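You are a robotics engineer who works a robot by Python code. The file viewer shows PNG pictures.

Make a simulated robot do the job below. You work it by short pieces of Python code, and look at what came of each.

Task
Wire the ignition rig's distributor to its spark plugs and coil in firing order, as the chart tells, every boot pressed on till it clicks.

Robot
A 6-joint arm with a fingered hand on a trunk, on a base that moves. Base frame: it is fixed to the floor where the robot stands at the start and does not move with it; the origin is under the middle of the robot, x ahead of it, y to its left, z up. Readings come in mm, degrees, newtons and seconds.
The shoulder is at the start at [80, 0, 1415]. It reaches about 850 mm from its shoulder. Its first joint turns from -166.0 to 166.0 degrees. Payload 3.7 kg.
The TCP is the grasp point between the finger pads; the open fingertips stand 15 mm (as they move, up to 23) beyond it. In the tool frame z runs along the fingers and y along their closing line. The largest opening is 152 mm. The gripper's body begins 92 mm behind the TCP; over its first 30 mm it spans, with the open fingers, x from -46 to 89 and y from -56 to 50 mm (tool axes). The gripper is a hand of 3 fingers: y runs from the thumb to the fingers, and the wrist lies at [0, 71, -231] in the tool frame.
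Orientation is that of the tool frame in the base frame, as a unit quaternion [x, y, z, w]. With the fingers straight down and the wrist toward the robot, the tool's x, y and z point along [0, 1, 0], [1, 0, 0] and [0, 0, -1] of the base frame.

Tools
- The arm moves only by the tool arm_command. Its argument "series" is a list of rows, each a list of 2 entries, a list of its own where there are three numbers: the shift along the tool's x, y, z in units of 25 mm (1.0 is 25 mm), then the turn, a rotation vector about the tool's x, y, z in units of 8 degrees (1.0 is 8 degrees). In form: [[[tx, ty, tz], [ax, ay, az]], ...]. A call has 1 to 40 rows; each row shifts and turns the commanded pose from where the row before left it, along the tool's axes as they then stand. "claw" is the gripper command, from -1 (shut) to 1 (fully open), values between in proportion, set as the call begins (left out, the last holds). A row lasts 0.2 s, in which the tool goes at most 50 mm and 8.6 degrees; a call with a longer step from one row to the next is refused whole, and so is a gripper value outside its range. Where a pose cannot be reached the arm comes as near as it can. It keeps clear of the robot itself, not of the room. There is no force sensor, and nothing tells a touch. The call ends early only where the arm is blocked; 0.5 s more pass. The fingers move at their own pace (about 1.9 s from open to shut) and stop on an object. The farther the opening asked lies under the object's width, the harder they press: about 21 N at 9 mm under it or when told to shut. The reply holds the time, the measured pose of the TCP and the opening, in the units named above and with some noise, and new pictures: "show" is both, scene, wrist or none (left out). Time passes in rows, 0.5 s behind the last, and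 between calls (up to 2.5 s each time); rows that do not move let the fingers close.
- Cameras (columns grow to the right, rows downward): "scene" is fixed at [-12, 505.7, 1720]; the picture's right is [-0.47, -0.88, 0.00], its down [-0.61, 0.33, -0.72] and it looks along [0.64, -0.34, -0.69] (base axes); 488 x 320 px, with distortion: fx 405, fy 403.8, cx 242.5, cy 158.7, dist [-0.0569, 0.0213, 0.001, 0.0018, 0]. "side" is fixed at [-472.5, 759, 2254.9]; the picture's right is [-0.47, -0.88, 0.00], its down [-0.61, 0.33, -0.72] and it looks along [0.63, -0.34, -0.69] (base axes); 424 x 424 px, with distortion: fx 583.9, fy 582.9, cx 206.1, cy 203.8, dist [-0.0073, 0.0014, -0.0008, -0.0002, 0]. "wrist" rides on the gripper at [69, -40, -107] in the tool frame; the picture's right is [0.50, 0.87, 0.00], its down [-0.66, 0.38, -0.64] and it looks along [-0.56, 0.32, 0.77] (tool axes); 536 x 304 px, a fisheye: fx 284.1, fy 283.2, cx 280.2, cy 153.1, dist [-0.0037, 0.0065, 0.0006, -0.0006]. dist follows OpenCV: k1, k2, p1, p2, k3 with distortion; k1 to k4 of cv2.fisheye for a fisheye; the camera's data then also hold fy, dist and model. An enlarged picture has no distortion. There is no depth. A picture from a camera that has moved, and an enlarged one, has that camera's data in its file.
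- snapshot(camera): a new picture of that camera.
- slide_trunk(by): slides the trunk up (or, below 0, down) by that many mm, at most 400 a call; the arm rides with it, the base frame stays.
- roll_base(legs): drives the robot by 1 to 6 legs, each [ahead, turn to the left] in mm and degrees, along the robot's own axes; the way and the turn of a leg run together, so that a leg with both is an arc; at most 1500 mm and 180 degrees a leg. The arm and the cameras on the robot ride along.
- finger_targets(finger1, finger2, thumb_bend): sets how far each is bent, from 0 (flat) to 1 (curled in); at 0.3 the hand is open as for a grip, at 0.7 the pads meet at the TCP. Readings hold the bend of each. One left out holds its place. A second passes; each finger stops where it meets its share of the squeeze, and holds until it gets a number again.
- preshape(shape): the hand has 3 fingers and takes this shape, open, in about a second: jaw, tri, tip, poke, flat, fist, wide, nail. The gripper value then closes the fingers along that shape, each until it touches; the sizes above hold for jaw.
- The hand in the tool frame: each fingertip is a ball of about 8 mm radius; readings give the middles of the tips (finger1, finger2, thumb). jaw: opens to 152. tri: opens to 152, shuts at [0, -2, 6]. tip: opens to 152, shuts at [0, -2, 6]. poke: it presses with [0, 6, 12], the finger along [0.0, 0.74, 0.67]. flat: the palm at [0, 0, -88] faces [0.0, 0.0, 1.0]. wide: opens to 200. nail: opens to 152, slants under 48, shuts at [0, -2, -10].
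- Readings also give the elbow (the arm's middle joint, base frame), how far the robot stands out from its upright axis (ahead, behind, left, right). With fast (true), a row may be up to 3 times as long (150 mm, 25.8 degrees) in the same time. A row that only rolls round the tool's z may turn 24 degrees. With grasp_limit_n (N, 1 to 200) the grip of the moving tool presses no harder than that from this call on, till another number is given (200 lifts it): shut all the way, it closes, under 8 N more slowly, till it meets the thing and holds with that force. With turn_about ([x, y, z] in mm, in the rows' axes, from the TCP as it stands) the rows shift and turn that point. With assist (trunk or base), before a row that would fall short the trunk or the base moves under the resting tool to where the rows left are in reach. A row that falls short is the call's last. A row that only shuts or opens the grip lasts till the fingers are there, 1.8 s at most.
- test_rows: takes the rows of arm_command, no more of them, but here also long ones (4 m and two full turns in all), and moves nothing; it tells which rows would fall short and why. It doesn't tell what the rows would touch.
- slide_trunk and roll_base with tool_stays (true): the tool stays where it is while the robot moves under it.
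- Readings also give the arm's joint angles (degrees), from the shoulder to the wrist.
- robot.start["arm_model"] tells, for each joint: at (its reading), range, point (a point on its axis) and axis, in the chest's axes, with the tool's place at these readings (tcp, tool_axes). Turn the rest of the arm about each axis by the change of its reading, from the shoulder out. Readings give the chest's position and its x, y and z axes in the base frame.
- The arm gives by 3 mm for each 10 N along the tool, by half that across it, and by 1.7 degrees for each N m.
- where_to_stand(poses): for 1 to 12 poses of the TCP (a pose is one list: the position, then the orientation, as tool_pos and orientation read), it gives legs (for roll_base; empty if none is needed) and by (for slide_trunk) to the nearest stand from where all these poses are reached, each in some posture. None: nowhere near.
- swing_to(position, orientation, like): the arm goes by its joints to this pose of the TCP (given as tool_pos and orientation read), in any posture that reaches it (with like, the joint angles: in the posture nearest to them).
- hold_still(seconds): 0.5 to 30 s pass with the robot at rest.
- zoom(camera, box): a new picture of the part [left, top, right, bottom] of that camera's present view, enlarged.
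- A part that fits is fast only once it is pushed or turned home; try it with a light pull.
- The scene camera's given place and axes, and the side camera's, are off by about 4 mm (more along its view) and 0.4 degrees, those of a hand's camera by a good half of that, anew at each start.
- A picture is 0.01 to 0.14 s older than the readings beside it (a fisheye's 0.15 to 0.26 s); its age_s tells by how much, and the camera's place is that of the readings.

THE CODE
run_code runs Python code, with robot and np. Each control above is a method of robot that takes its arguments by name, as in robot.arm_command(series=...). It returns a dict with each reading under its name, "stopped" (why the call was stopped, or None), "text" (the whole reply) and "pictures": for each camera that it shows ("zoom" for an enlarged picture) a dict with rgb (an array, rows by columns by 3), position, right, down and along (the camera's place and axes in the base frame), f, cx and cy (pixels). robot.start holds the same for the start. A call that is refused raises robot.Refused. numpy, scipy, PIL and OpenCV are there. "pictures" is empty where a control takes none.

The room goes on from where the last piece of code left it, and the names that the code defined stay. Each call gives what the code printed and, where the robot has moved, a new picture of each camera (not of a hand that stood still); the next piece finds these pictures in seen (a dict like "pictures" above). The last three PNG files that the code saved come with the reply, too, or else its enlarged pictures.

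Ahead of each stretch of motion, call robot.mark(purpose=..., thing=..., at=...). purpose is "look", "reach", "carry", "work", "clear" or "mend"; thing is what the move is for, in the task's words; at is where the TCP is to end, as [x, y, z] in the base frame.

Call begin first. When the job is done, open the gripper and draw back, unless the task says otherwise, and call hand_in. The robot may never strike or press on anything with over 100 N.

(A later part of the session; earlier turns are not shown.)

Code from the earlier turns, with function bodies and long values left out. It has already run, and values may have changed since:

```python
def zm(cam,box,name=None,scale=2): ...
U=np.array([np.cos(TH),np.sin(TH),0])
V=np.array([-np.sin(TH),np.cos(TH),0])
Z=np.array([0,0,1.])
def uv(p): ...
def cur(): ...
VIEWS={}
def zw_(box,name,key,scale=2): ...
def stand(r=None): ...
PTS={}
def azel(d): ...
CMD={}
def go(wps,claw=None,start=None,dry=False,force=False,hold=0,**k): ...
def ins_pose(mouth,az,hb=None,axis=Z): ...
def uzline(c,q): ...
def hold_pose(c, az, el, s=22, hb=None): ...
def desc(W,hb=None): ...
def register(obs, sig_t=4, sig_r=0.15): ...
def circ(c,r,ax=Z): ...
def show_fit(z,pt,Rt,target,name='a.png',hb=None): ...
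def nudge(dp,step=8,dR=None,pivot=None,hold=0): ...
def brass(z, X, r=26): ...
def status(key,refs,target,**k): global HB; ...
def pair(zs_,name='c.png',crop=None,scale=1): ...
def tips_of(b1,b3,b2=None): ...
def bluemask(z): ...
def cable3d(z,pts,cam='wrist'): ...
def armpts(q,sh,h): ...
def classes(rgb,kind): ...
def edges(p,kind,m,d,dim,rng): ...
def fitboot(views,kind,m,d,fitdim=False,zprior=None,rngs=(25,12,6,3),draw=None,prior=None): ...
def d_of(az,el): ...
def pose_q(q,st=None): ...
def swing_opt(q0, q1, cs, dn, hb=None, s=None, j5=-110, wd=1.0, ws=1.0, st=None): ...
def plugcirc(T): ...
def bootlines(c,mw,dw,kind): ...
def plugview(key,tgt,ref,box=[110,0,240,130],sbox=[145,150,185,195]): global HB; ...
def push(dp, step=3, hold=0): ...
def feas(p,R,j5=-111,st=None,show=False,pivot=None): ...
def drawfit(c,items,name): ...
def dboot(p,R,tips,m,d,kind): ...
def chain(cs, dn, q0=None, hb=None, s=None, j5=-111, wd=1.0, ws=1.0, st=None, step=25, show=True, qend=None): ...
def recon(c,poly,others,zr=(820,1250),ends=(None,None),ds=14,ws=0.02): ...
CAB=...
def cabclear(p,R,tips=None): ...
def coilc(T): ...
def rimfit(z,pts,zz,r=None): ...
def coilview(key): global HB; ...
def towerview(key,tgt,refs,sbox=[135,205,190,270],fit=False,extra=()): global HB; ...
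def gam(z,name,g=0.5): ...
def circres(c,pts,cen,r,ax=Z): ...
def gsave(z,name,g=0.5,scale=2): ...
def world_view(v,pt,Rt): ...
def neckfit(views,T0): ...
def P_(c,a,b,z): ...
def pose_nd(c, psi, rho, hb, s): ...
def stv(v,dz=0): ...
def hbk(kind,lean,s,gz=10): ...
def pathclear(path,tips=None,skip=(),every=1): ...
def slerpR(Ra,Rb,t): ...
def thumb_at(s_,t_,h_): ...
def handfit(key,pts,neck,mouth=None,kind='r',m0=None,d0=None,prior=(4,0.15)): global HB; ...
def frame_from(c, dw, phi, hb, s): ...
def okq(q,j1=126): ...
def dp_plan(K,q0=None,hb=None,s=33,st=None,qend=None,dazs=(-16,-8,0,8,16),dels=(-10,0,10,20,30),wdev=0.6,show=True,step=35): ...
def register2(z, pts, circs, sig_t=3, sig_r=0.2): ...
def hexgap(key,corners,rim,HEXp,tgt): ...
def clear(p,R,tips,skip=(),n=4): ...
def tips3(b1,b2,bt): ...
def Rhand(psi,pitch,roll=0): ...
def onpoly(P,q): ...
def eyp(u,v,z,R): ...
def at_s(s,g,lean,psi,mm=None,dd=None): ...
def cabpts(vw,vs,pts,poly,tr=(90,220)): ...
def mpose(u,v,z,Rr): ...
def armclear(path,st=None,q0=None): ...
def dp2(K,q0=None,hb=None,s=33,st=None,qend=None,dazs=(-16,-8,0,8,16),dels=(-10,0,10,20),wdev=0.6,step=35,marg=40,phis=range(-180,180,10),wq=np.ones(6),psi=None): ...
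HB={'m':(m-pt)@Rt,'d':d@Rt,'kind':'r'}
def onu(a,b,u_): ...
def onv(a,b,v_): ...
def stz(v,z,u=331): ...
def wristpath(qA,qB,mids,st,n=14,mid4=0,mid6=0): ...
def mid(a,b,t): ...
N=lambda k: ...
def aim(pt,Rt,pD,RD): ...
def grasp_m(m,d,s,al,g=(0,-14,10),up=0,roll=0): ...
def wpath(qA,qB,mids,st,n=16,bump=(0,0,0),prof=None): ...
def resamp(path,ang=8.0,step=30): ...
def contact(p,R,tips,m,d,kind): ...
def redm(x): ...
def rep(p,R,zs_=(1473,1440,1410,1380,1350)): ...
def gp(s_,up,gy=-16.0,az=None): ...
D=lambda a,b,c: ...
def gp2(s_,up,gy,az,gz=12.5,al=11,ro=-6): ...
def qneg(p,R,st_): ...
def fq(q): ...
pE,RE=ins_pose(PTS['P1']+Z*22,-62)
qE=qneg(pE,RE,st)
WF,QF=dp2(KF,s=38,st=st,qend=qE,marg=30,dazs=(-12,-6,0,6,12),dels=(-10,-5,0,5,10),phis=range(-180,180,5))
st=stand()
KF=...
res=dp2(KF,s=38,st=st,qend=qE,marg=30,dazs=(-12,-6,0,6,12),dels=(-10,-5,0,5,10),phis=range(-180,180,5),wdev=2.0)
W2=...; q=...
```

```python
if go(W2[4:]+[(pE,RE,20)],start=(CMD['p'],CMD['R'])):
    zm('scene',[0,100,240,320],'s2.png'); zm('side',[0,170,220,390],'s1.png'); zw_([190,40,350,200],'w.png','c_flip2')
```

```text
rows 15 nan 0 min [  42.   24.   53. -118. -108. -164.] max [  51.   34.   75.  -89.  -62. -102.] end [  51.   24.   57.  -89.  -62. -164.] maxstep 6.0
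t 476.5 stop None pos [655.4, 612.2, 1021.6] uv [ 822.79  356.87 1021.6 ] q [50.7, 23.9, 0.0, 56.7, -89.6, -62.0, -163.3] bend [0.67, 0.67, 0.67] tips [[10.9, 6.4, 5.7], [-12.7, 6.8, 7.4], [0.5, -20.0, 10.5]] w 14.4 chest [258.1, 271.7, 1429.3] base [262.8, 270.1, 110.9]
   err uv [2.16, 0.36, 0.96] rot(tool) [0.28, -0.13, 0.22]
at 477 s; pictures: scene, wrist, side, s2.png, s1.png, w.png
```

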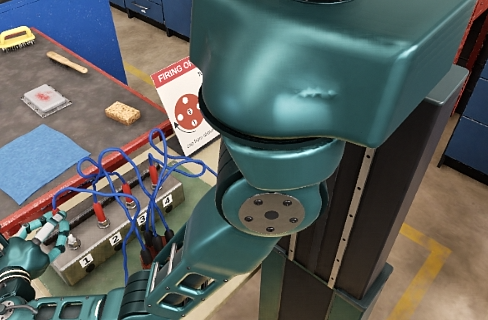

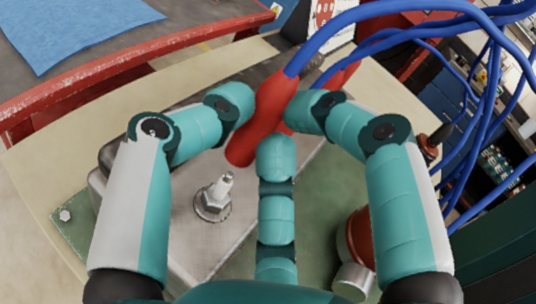

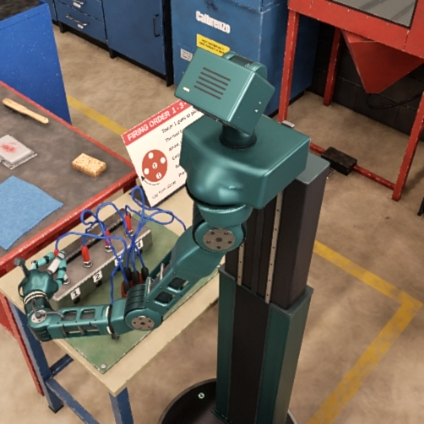

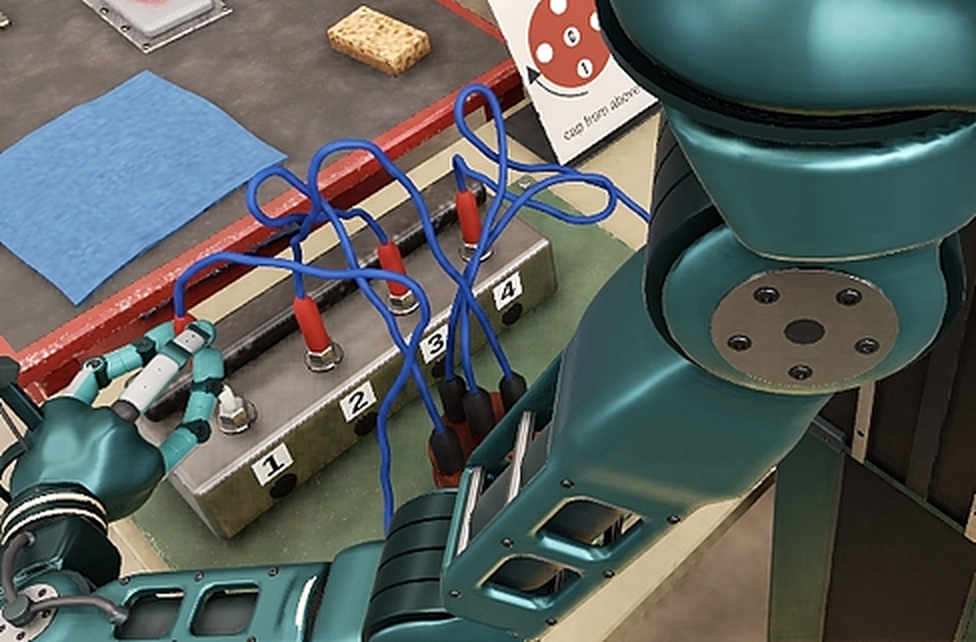

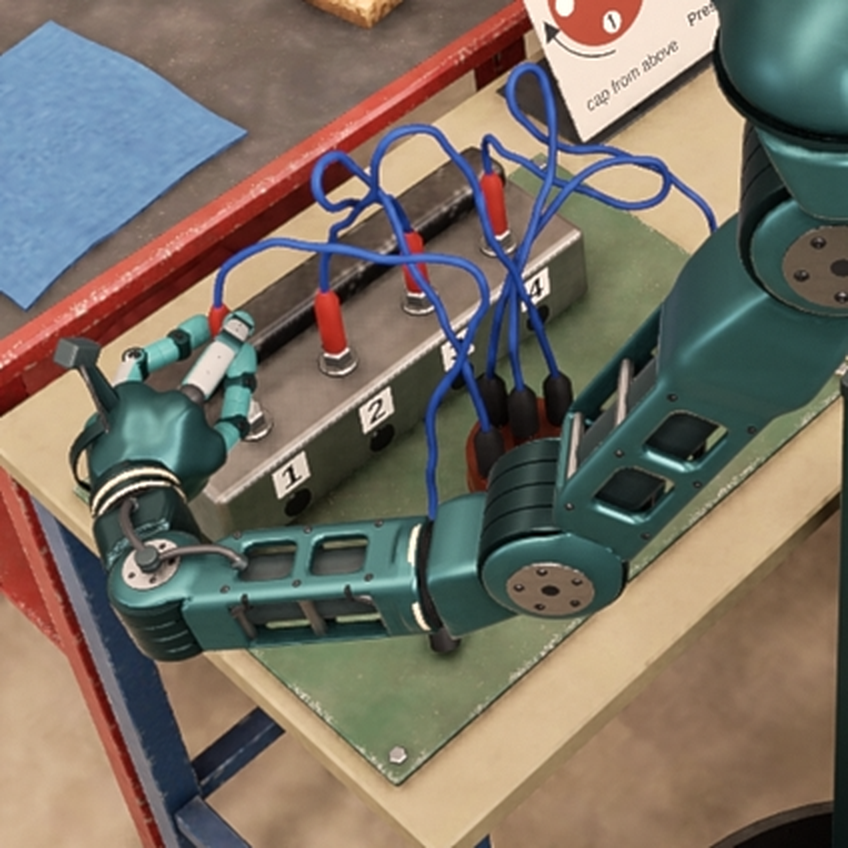

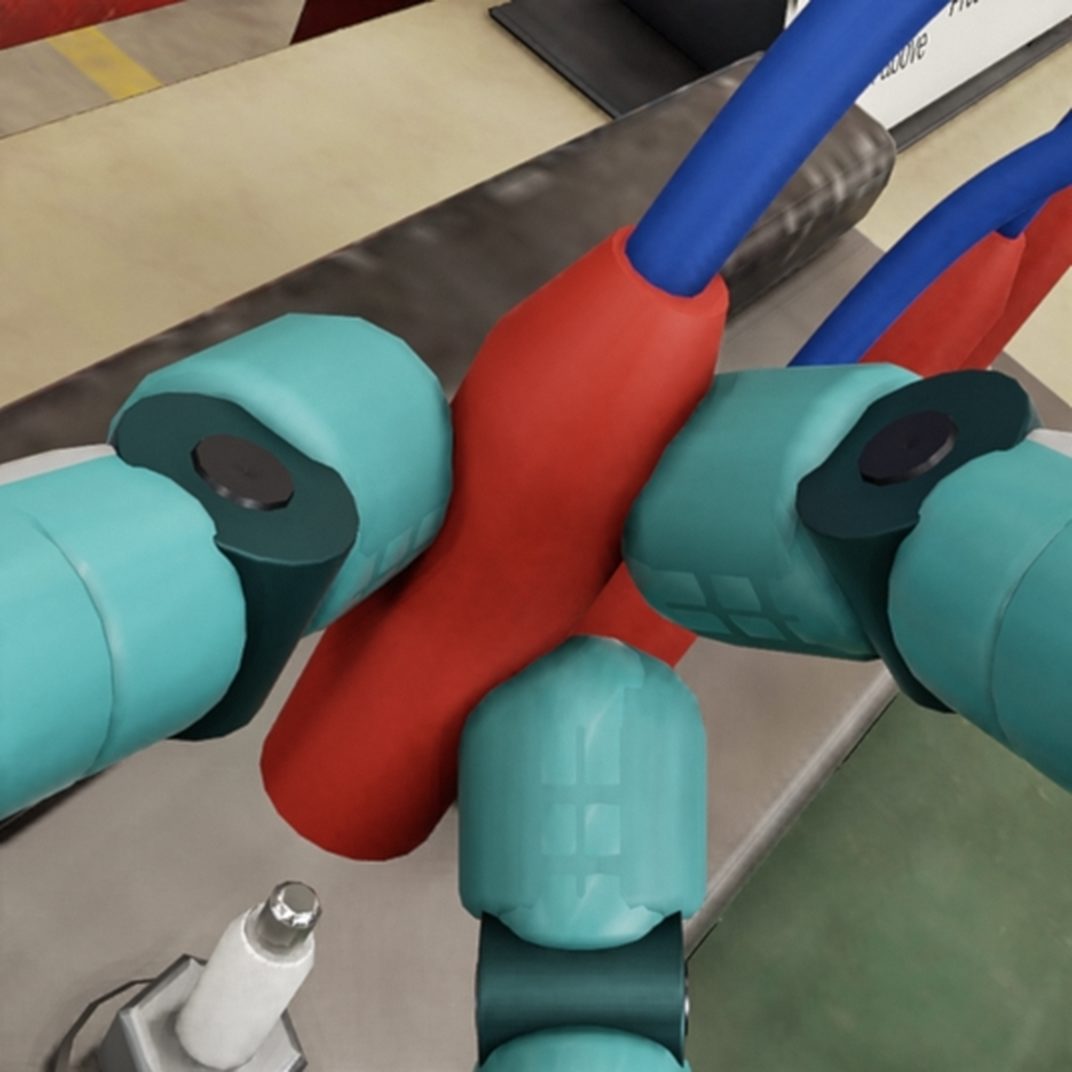

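```python
handfit('c_flip2',[(330,628),(295,690),(267,748),(262,770),(275,812),(310,845),(360,860),(405,853),(435,825),(457,795),(460,390),(497,322),(615,568),(585,615)],(672,264))
z1=zw_([180,140,280,240],'w.png','c_p1a')
pt,Rt=cur(); show_fit(z1,pt,Rt,'P1','b.png')
```

```text
m [-39.   -4.1  20. ] d [0.992, -0.038, -0.119] lean 6.8 yaw -2.2 e 0.81 [[50.8, 14.9, -8.3], [27.2, 15.2, -9.4], [40.9, 15.1, -4.7]]
mouth - top (uv): [1.82, 1.8, 23.3] axis tilt uv (deg) [0.1, -2.6]
at 477 s; pictures: a.png, w.png, b.png
```

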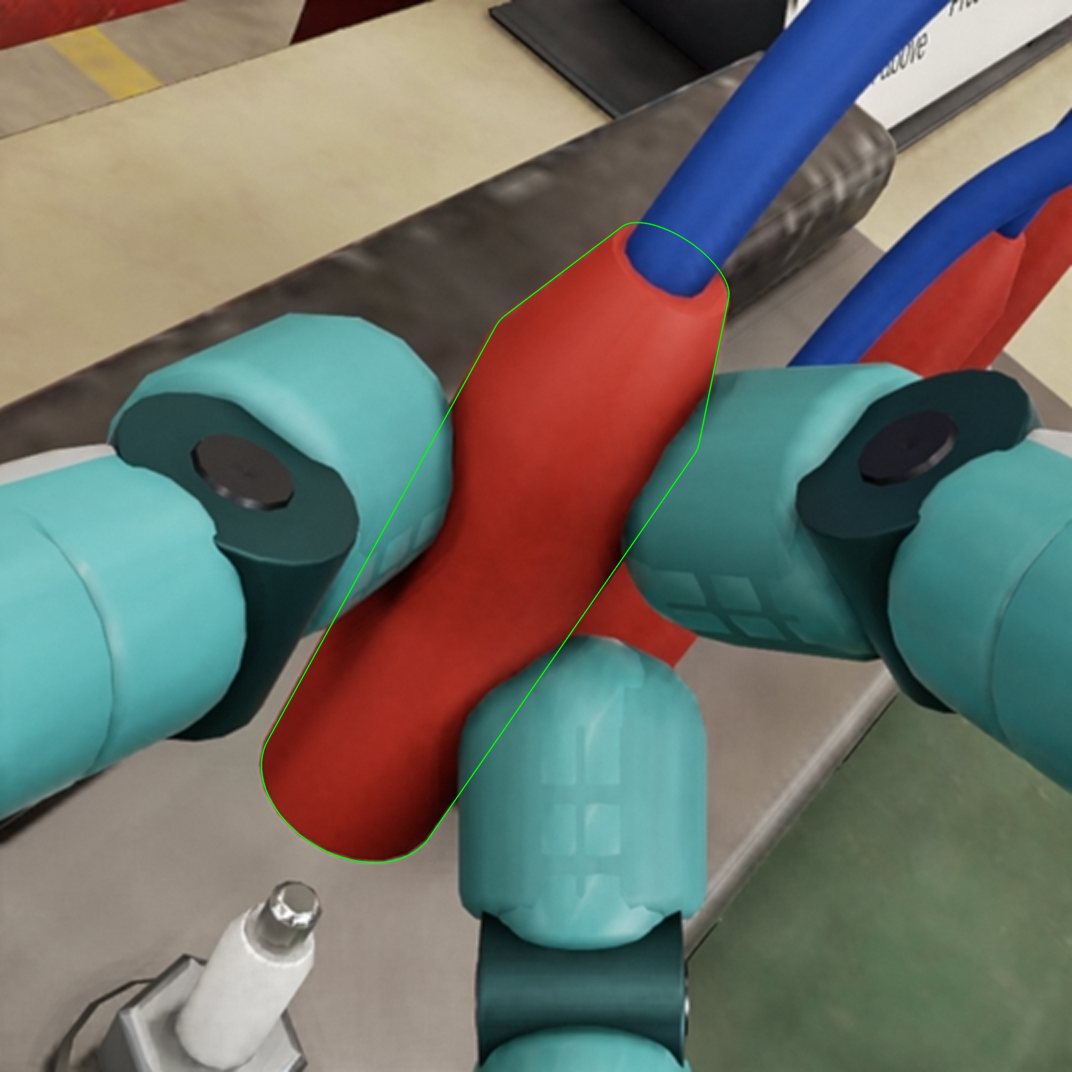

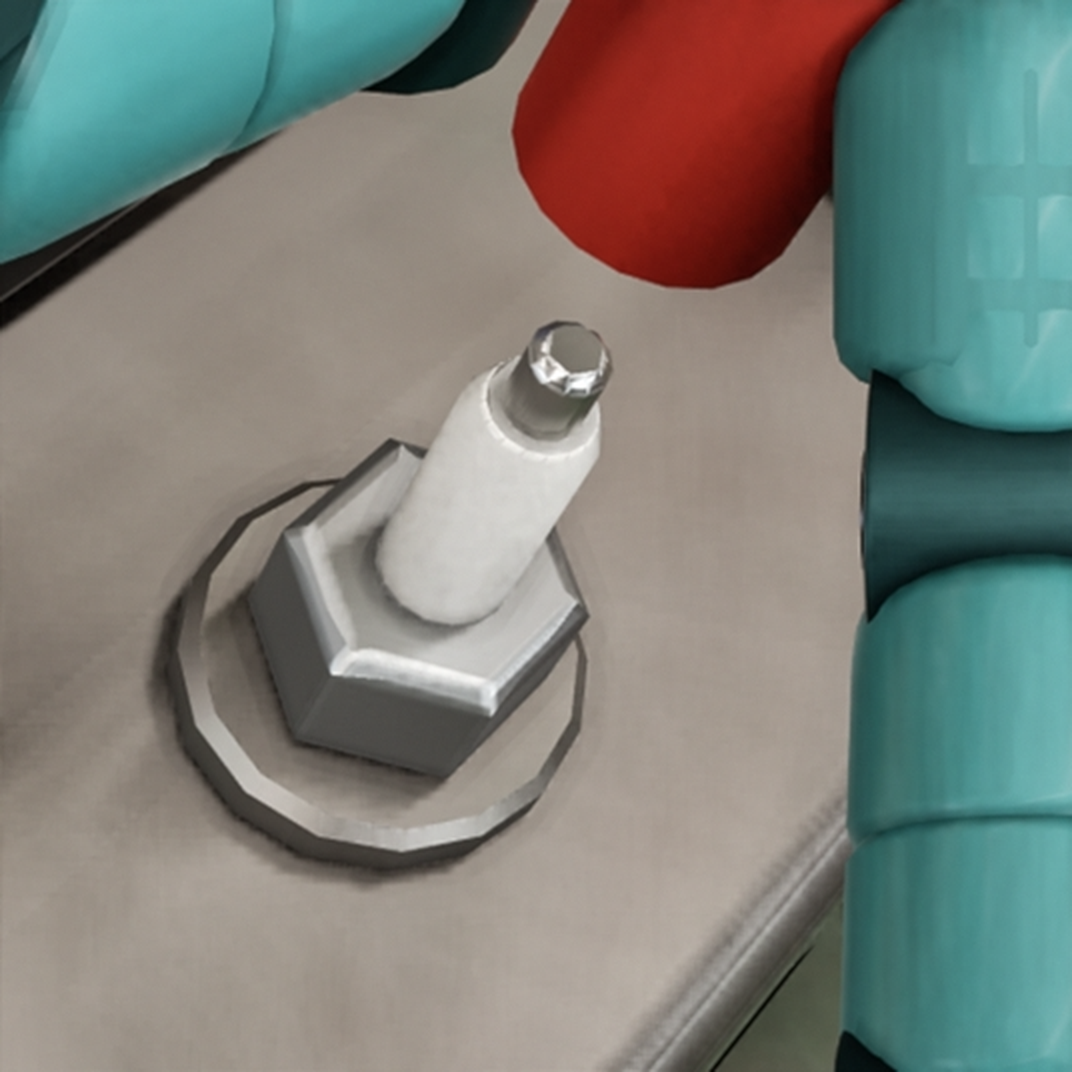

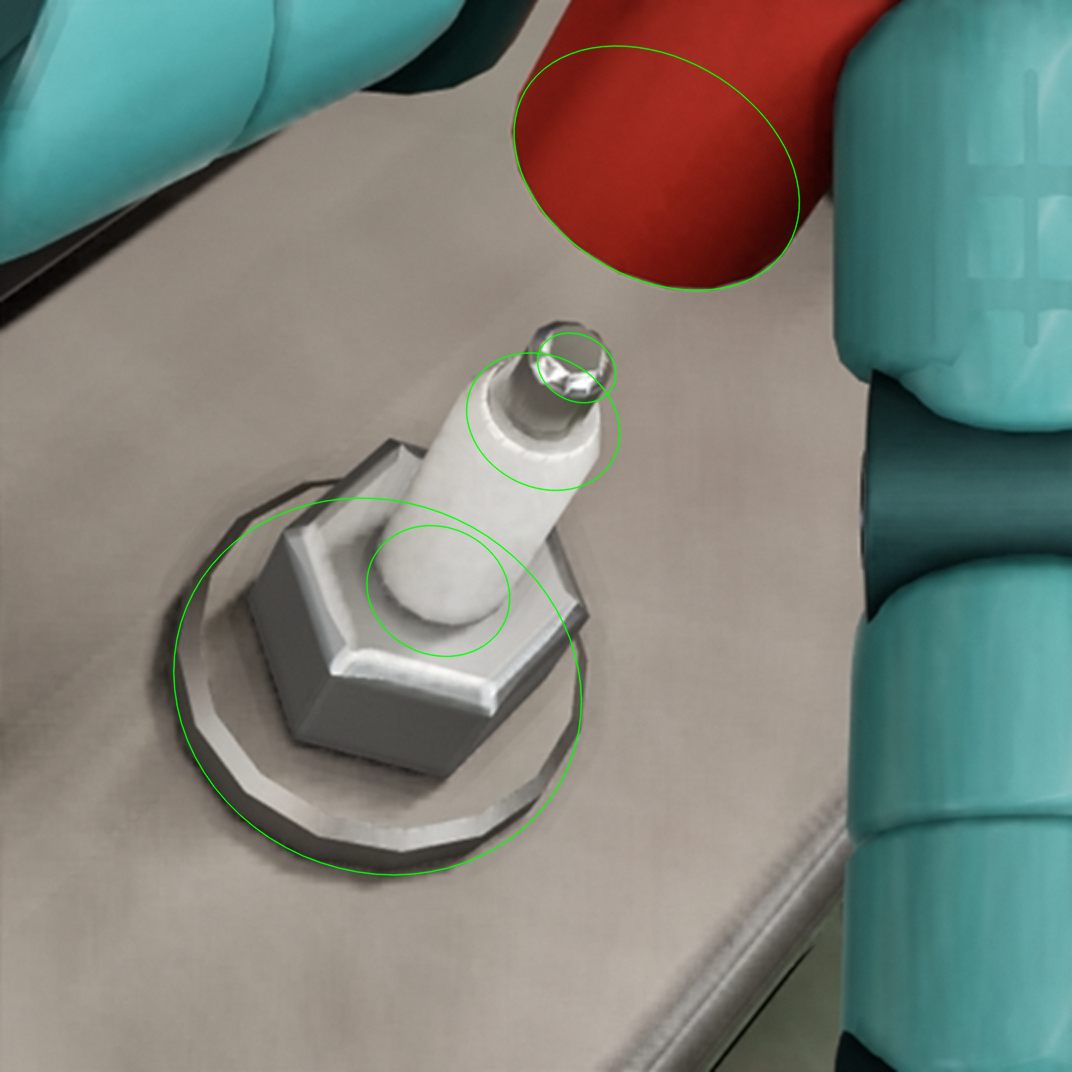

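```python
T=PTS['P1']
pt,Rt=register2(z1,[(z1,T,575,350),(z1,T-Z*31.3,442,567)],[(z1,T-Z*47.5,16,[(170,660),(186,748),(240,813),(310,853),(390,866),(470,849),(535,803),(578,733),(587,660),(305,483),(240,517),(190,582)])])
show_fit(z1,pt,Rt,'P1','b.png')
for psi in (-62,-60,-58,-56):
    print(psi,[None if (q:=qneg(*ins_pose(T+Z*h,psi),st)) is None else q.round().tolist() for h in (8,-10,-31.3,-40)])
```

```text
reg shift uv [-0.55, -0.77, -2.8] rot [0.11, 0.07, -0.0] res [0.1, -0.2, 0.2, -0.1, 0.1, -0.1, -0.1, 0.2, 0.1, 0.1, 0.1, -0.0, -0.1, 0.1, 0.4, 0.4, 0.1, -0.1]
mouth - top (uv): [1.29, 1.03, 20.51] axis tilt uv (deg) [0.1, -2.6]
-62 [[50.0, 26.0, 48.0, -94.0, -63.0, -157.0], [50.0, 29.0, 38.0, -97.0, -64.0, -150.0], None, None]
-60 [[50.0, 24.0, 52.0, -94.0, -61.0, -159.0], [50.0, 26.0, 43.0, -97.0, -61.0, -152.0], [50.0, 31.0, 28.0, -102.0, -63.0, -141.0], None]
-58 [[51.0, 22.0, 55.0, -94.0, -59.0, -161.0], [51.0, 23.0, 48.0, -97.0, -59.0, -154.0], [51.0, 27.0, 35.0, -102.0, -61.0, -145.0], [51.0, 30.0, 27.0, -105.0, -62.0, -139.0]]
-56 [[51.0, 20.0, 58.0, -93.0, -56.0, -162.0], [51.0, 21.0, 51.0, -97.0, -57.0, -156.0], [51.0, 24.0, 41.0, -102.0, -58.0, -147.0], [51.0, 26.0, 35.0, -104.0, -59.0, -142.0]]
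at 477 s; pictures: b.png
```

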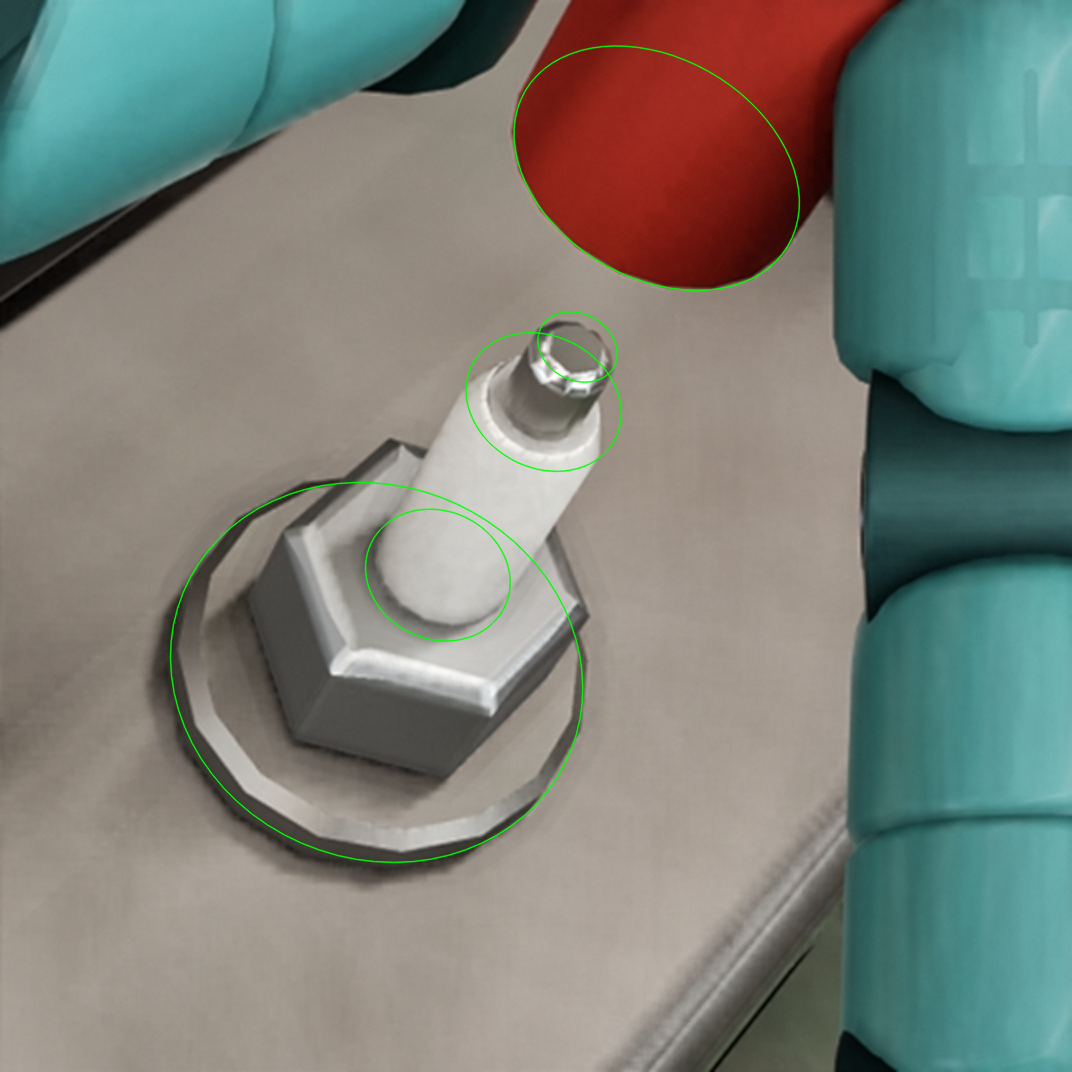

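```python
PSI=-56
pD,RD=ins_pose(T+Z*5,PSI)
pc,Rc=aim(pt,Rt,pD,RD)
robot.mark(purpose='carry',thing='red boot of lead 1 onto spark plug 1',at=pc.round().tolist())
if go([(pc,Rc,6)],start=(CMD['p'],CMD['R'])):
    z1=zw_([180,120,280,220],'w.png','c_p1b')
    pt2,Rt2=cur(); show_fit(z1,pt2+(pt-VIEWS['c_p1a']['tcp'][0]),Rt2,'P1','b.png')
```

```text
rows 3 nan 0 min [  51.   20.   57.  -93.  -62. -164.] max [  51.   24.   58.  -89.  -57. -162.] end [  51.   20.   58.  -93.  -57. -162.] maxstep 2.0
t 477.6 stop None pos [652.5, 613.0, 1005.7] uv [ 820.32  358.6  1005.7 ] q [50.6, 20.3, 0.0, 57.1, -93.7, -56.9, -161.6] bend [0.67, 0.67, 0.67] tips [[10.9, 6.4, 5.7], [-12.7, 6.8, 7.4], [0.5, -20.0, 10.5]] w 14.4 chest [258.1, 271.7, 1429.3] base [262.8, 270.1, 110.9]
   err uv [2.08, 2.53, 1.04] rot(tool) [0.05, 0.05, 0.2]
mouth - top (uv): [-0.09, 1.98, 5.12] axis tilt uv (deg) [-0.0, 0.2]
at 478 s; pictures: scene, wrist, side, w.png, b.png
```

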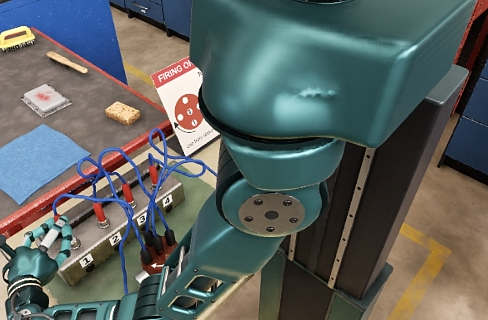

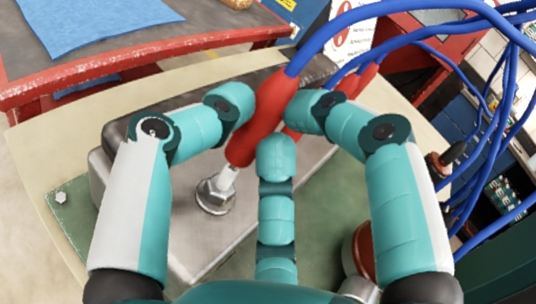

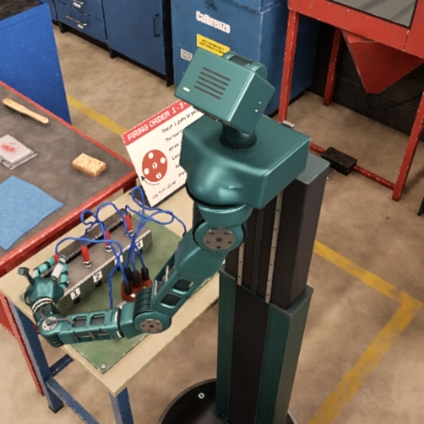

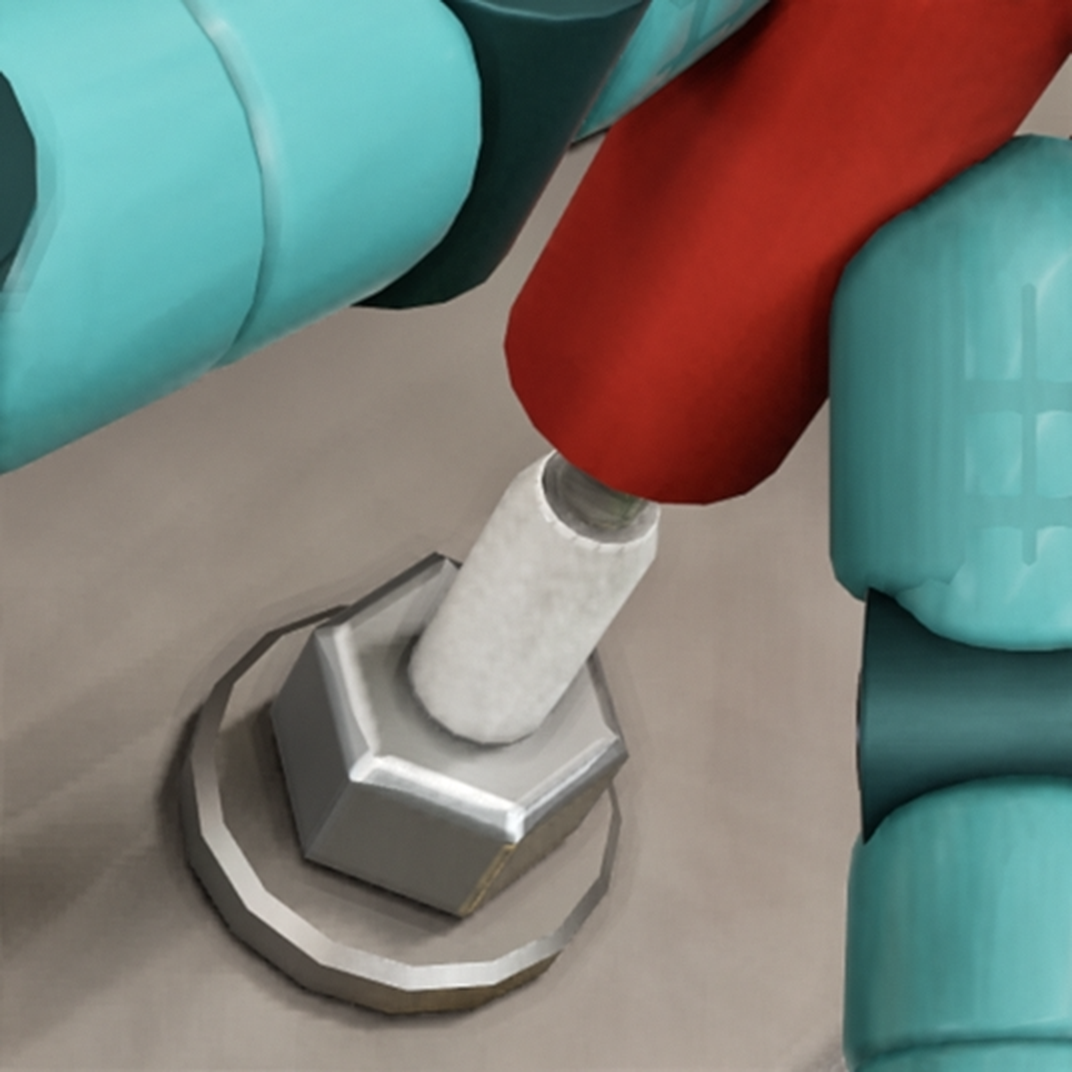

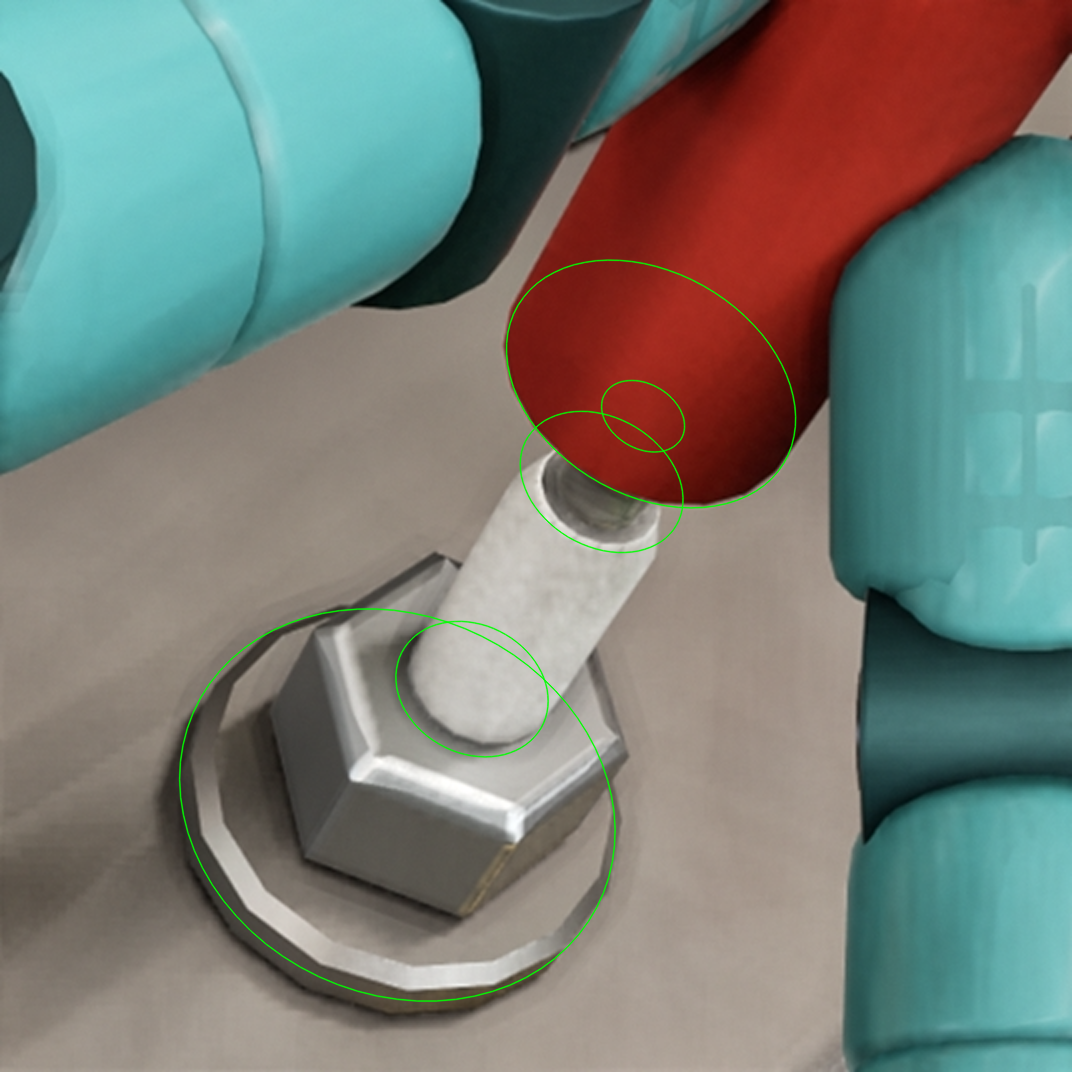

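```python
pt,Rt=register2(z1,[(z1,T-Z*31.3,476,686)],[(z1,T-Z*47.5,16,[(181,780),(187,862),(232,933),(303,988),(400,1013),(490,1003),(556,962),(608,885),(620,815),(345,606),(270,634),(212,690)])])
off=show_fit(z1,pt,Rt,'P1','b.png')
pD,RD=ins_pose(T+Z*1,PSI); pc,Rc=aim(pt,Rt,pD,RD)
robot.mark(purpose='work',thing='press red boot of lead 1 onto spark plug 1',at=(pc-Z*33).round().tolist())
REG=pt-cur()[0]
if abs(off[:2]).max()<3.5 and go([(pc,Rc,4),(pc-Z*15,Rc,4)],start=(CMD['p'],CMD['R']),smooth=False):
    z1=zw_([180,120,280,220],'w.png','c_p1c')
    pt2,Rt2=cur(); show_fit(z1,pt2+REG,Rt2,'P1','b.png')
```

```text
reg shift uv [0.43, -2.42, -4.49] rot [0.03, 0.02, -0.0] res [-0.1, -0.0, -0.0, -0.2, 0.1, 0.2, 0.2, 0.1, 0.0, -0.1, -0.0, 0.3, 0.4, 0.1, -0.2]
mouth - top (uv): [0.75, 0.45, 3.36] axis tilt uv (deg) [0.2, 0.1]
rows 5 nan 0 min [  51.   19.   52.  -97.  -57. -162.] max [  51.   21.   58.  -93.  -57. -156.] end [  51.   21.   52.  -97.  -57. -156.] maxstep 1.0
t 479.2 stop None pos [652.0, 609.2, 987.0] uv [818.58 355.19 987.  ] q [50.6, 21.3, 0.0, 51.5, -96.7, -57.3, -156.0] bend [0.67, 0.67, 0.67] tips [[10.9, 6.4, 5.7], [-12.7, 6.8, 7.4], [0.5, -20.0, 10.5]] w 14.4 chest [258.2, 271.6, 1429.3] base [262.8, 270.1, 110.9]
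   err uv [1.25, -0.36, -0.28] rot(tool) [-0.1, -0.04, 0.18]
mouth - top (uv): [-0.78, -2.98, -15.27] axis tilt uv (deg) [-0.1, 0.1]
at 479 s; pictures: scene, wrist, side, w.png, b.png
```

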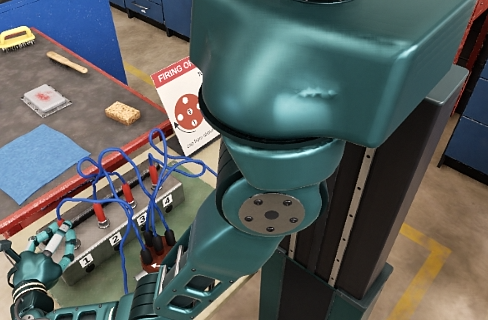

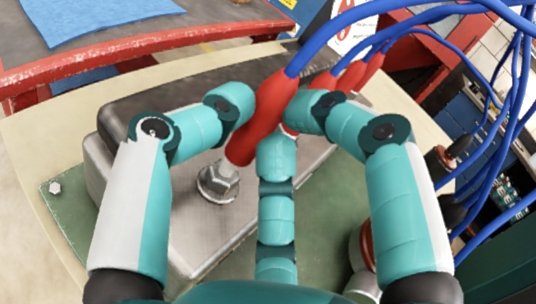

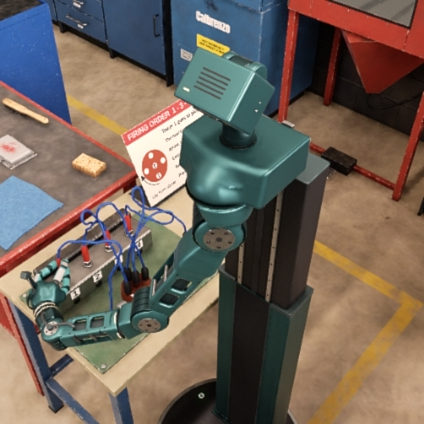

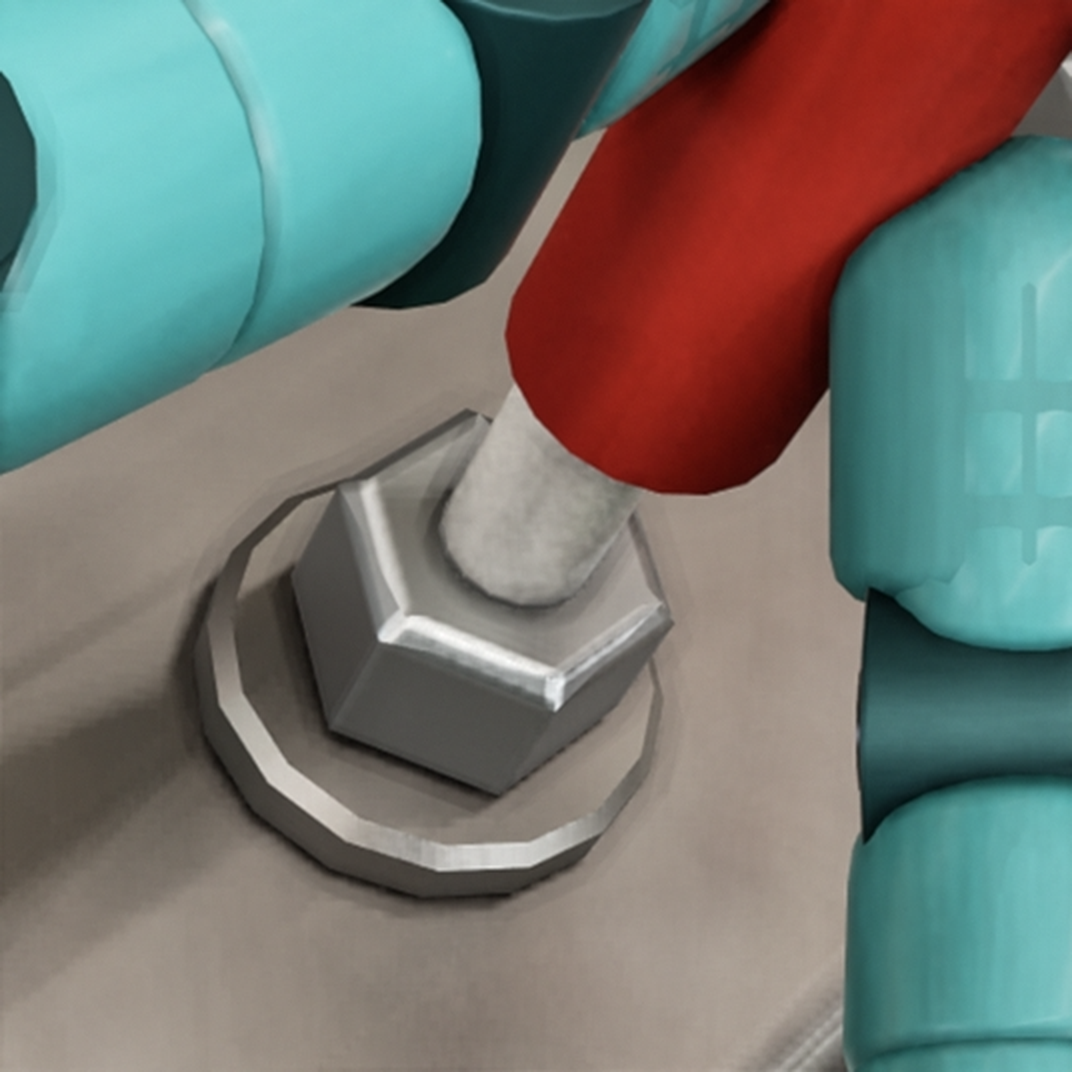

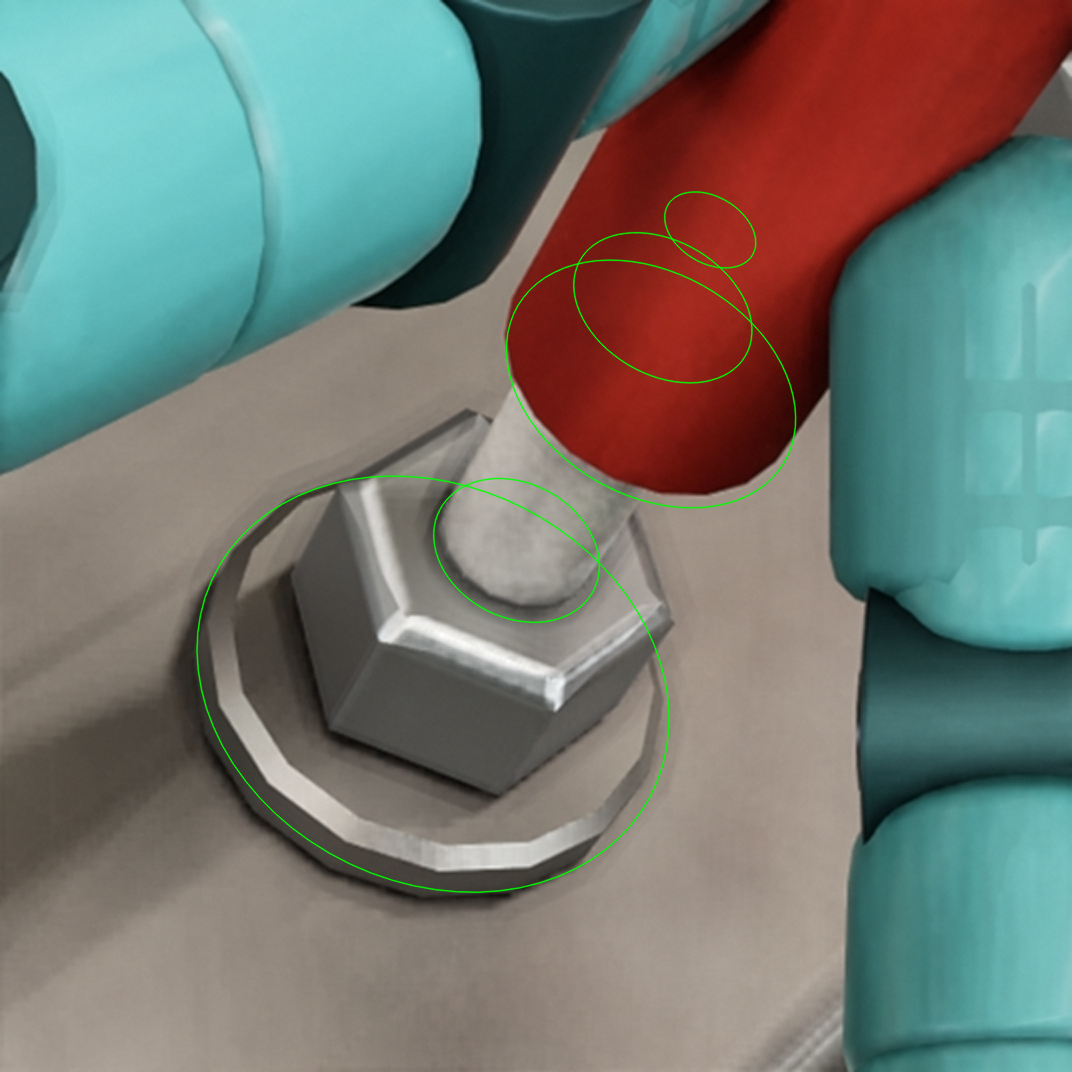

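```python
pt,Rt=register2(z1,[(z1,T-Z*31.3,513,546)],[(z1,T-Z*47.5,16,[(196,660),(202,728),(250,810),(325,868),(425,897),(510,894),(582,858),(642,782),(662,705),(335,484),(283,502),(232,552)])])
z2=zw_([190,40,350,200],'w.png','c_p1d')
off=show_fit(z1,pt,Rt,'P1','b.png'); print(uv(off))
```

```text
reg shift uv [0.01, -1.81, -2.94] rot [0.01, 0.02, -0.0] res [-0.0, 0.0, -0.0, -0.2, 0.0, 0.2, 0.2, 0.1, 0.1, -0.1, -0.2, 0.2, 0.2, 0.2, -0.2]
mouth - top (uv): [-1.27, -2.44, -13.73] axis tilt uv (deg) [-0.0, 0.2]
[ -1.27  -2.44 -13.73]
at 479 s; pictures: w.png, b.png
```

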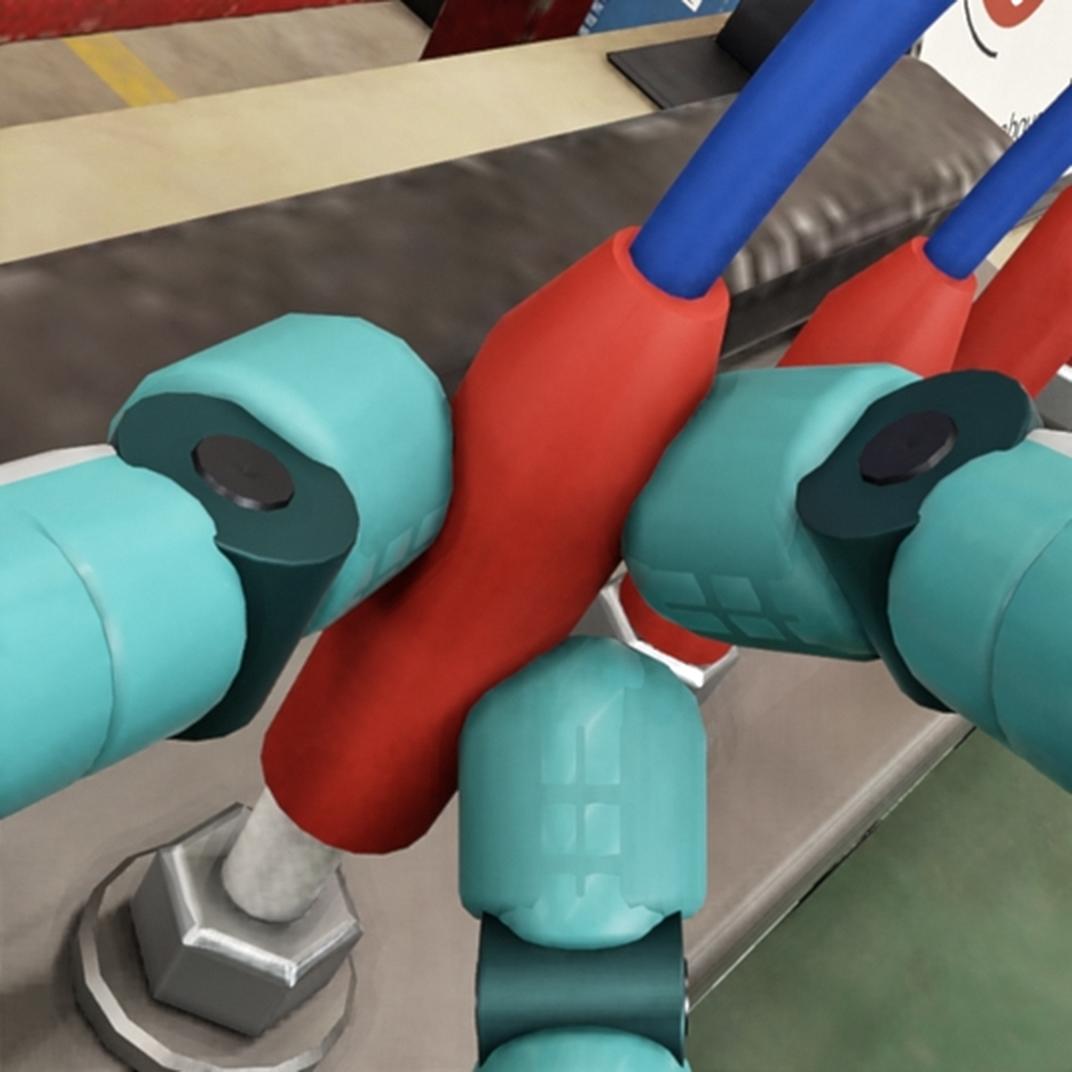

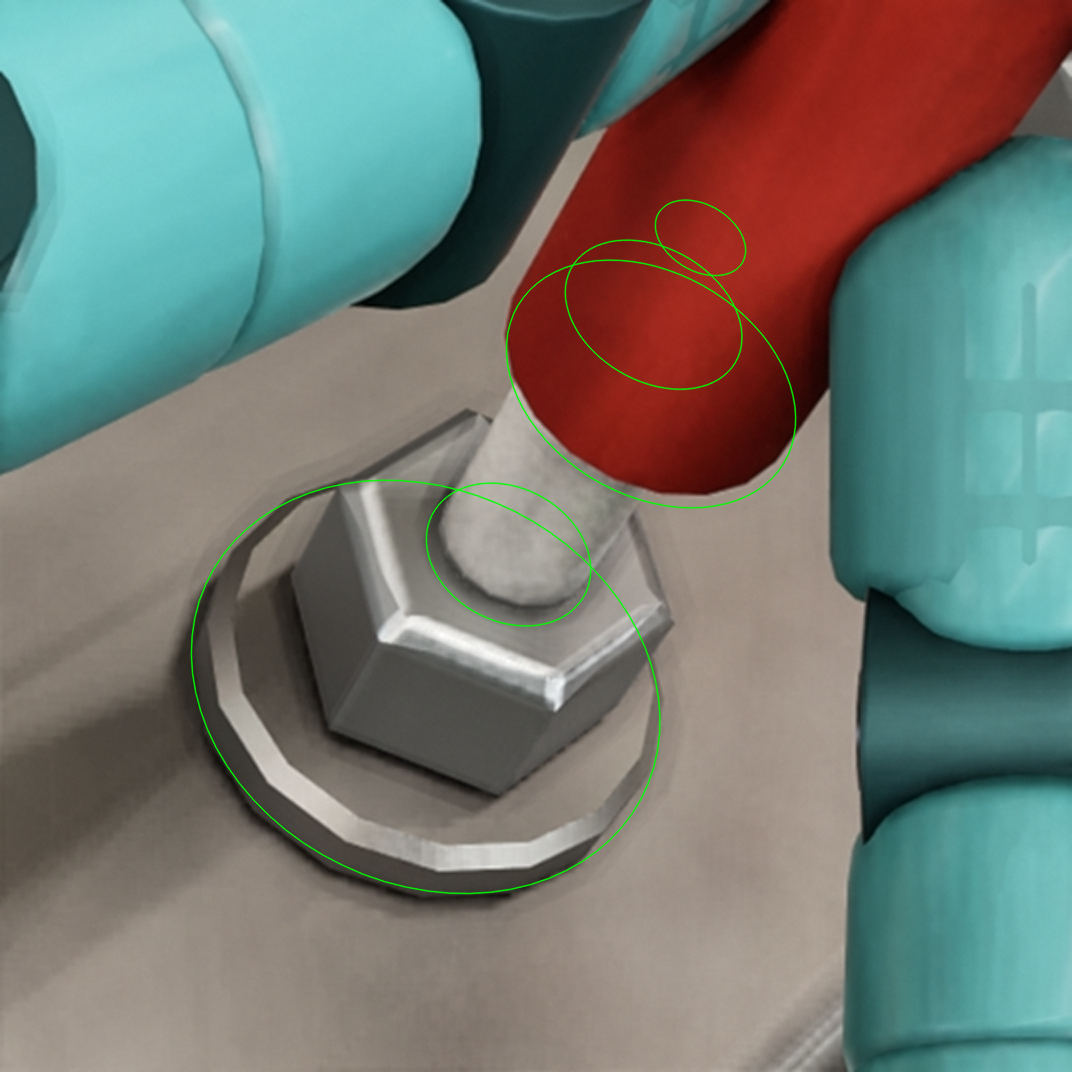

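```python
REG=pt-cur()[0]
p0=CMD['p']+U*1.2+V*2.2-Z*2
if go([(p0,CMD['R'],3),(p0-Z*12,CMD['R'],3)],start=(CMD['p'],CMD['R']),smooth=False):
    z1=zw_([180,120,280,220],'w.png','c_p1e')
    pt2,Rt2=cur(); show_fit(z1,pt2+REG,Rt2,'P1','b.png')
```

```text
rows 6 nan 0 min [  51.   21.   44. -100.  -58. -156.] max [  51.   23.   52.  -97.  -57. -150.] end [  51.   23.   44. -100.  -58. -150.] maxstep 1.0
t 480.8 stop None pos [652.5, 611.7, 979.0] uv [819.89 357.37 979.  ] q [50.5, 24.1, 0.0, 43.4, -100.2, -58.6, -150.3] bend [0.67, 0.67, 0.67] tips [[11.6, 7.3, 7.0], [-12.7, 6.8, 7.4], [0.5, -20.0, 10.5]] w 14.5 chest [258.0, 268.6, 1428.1] base [262.8, 270.1, 110.9]
   err uv [1.36, -0.37, 5.72] rot(tool) [-0.45, 0.68, 0.1]
mouth - top (uv): [0.25, -0.74, -21.54] axis tilt uv (deg) [-0.4, 0.8]
at 481 s; pictures: scene, wrist, side, w.png, b.png
```

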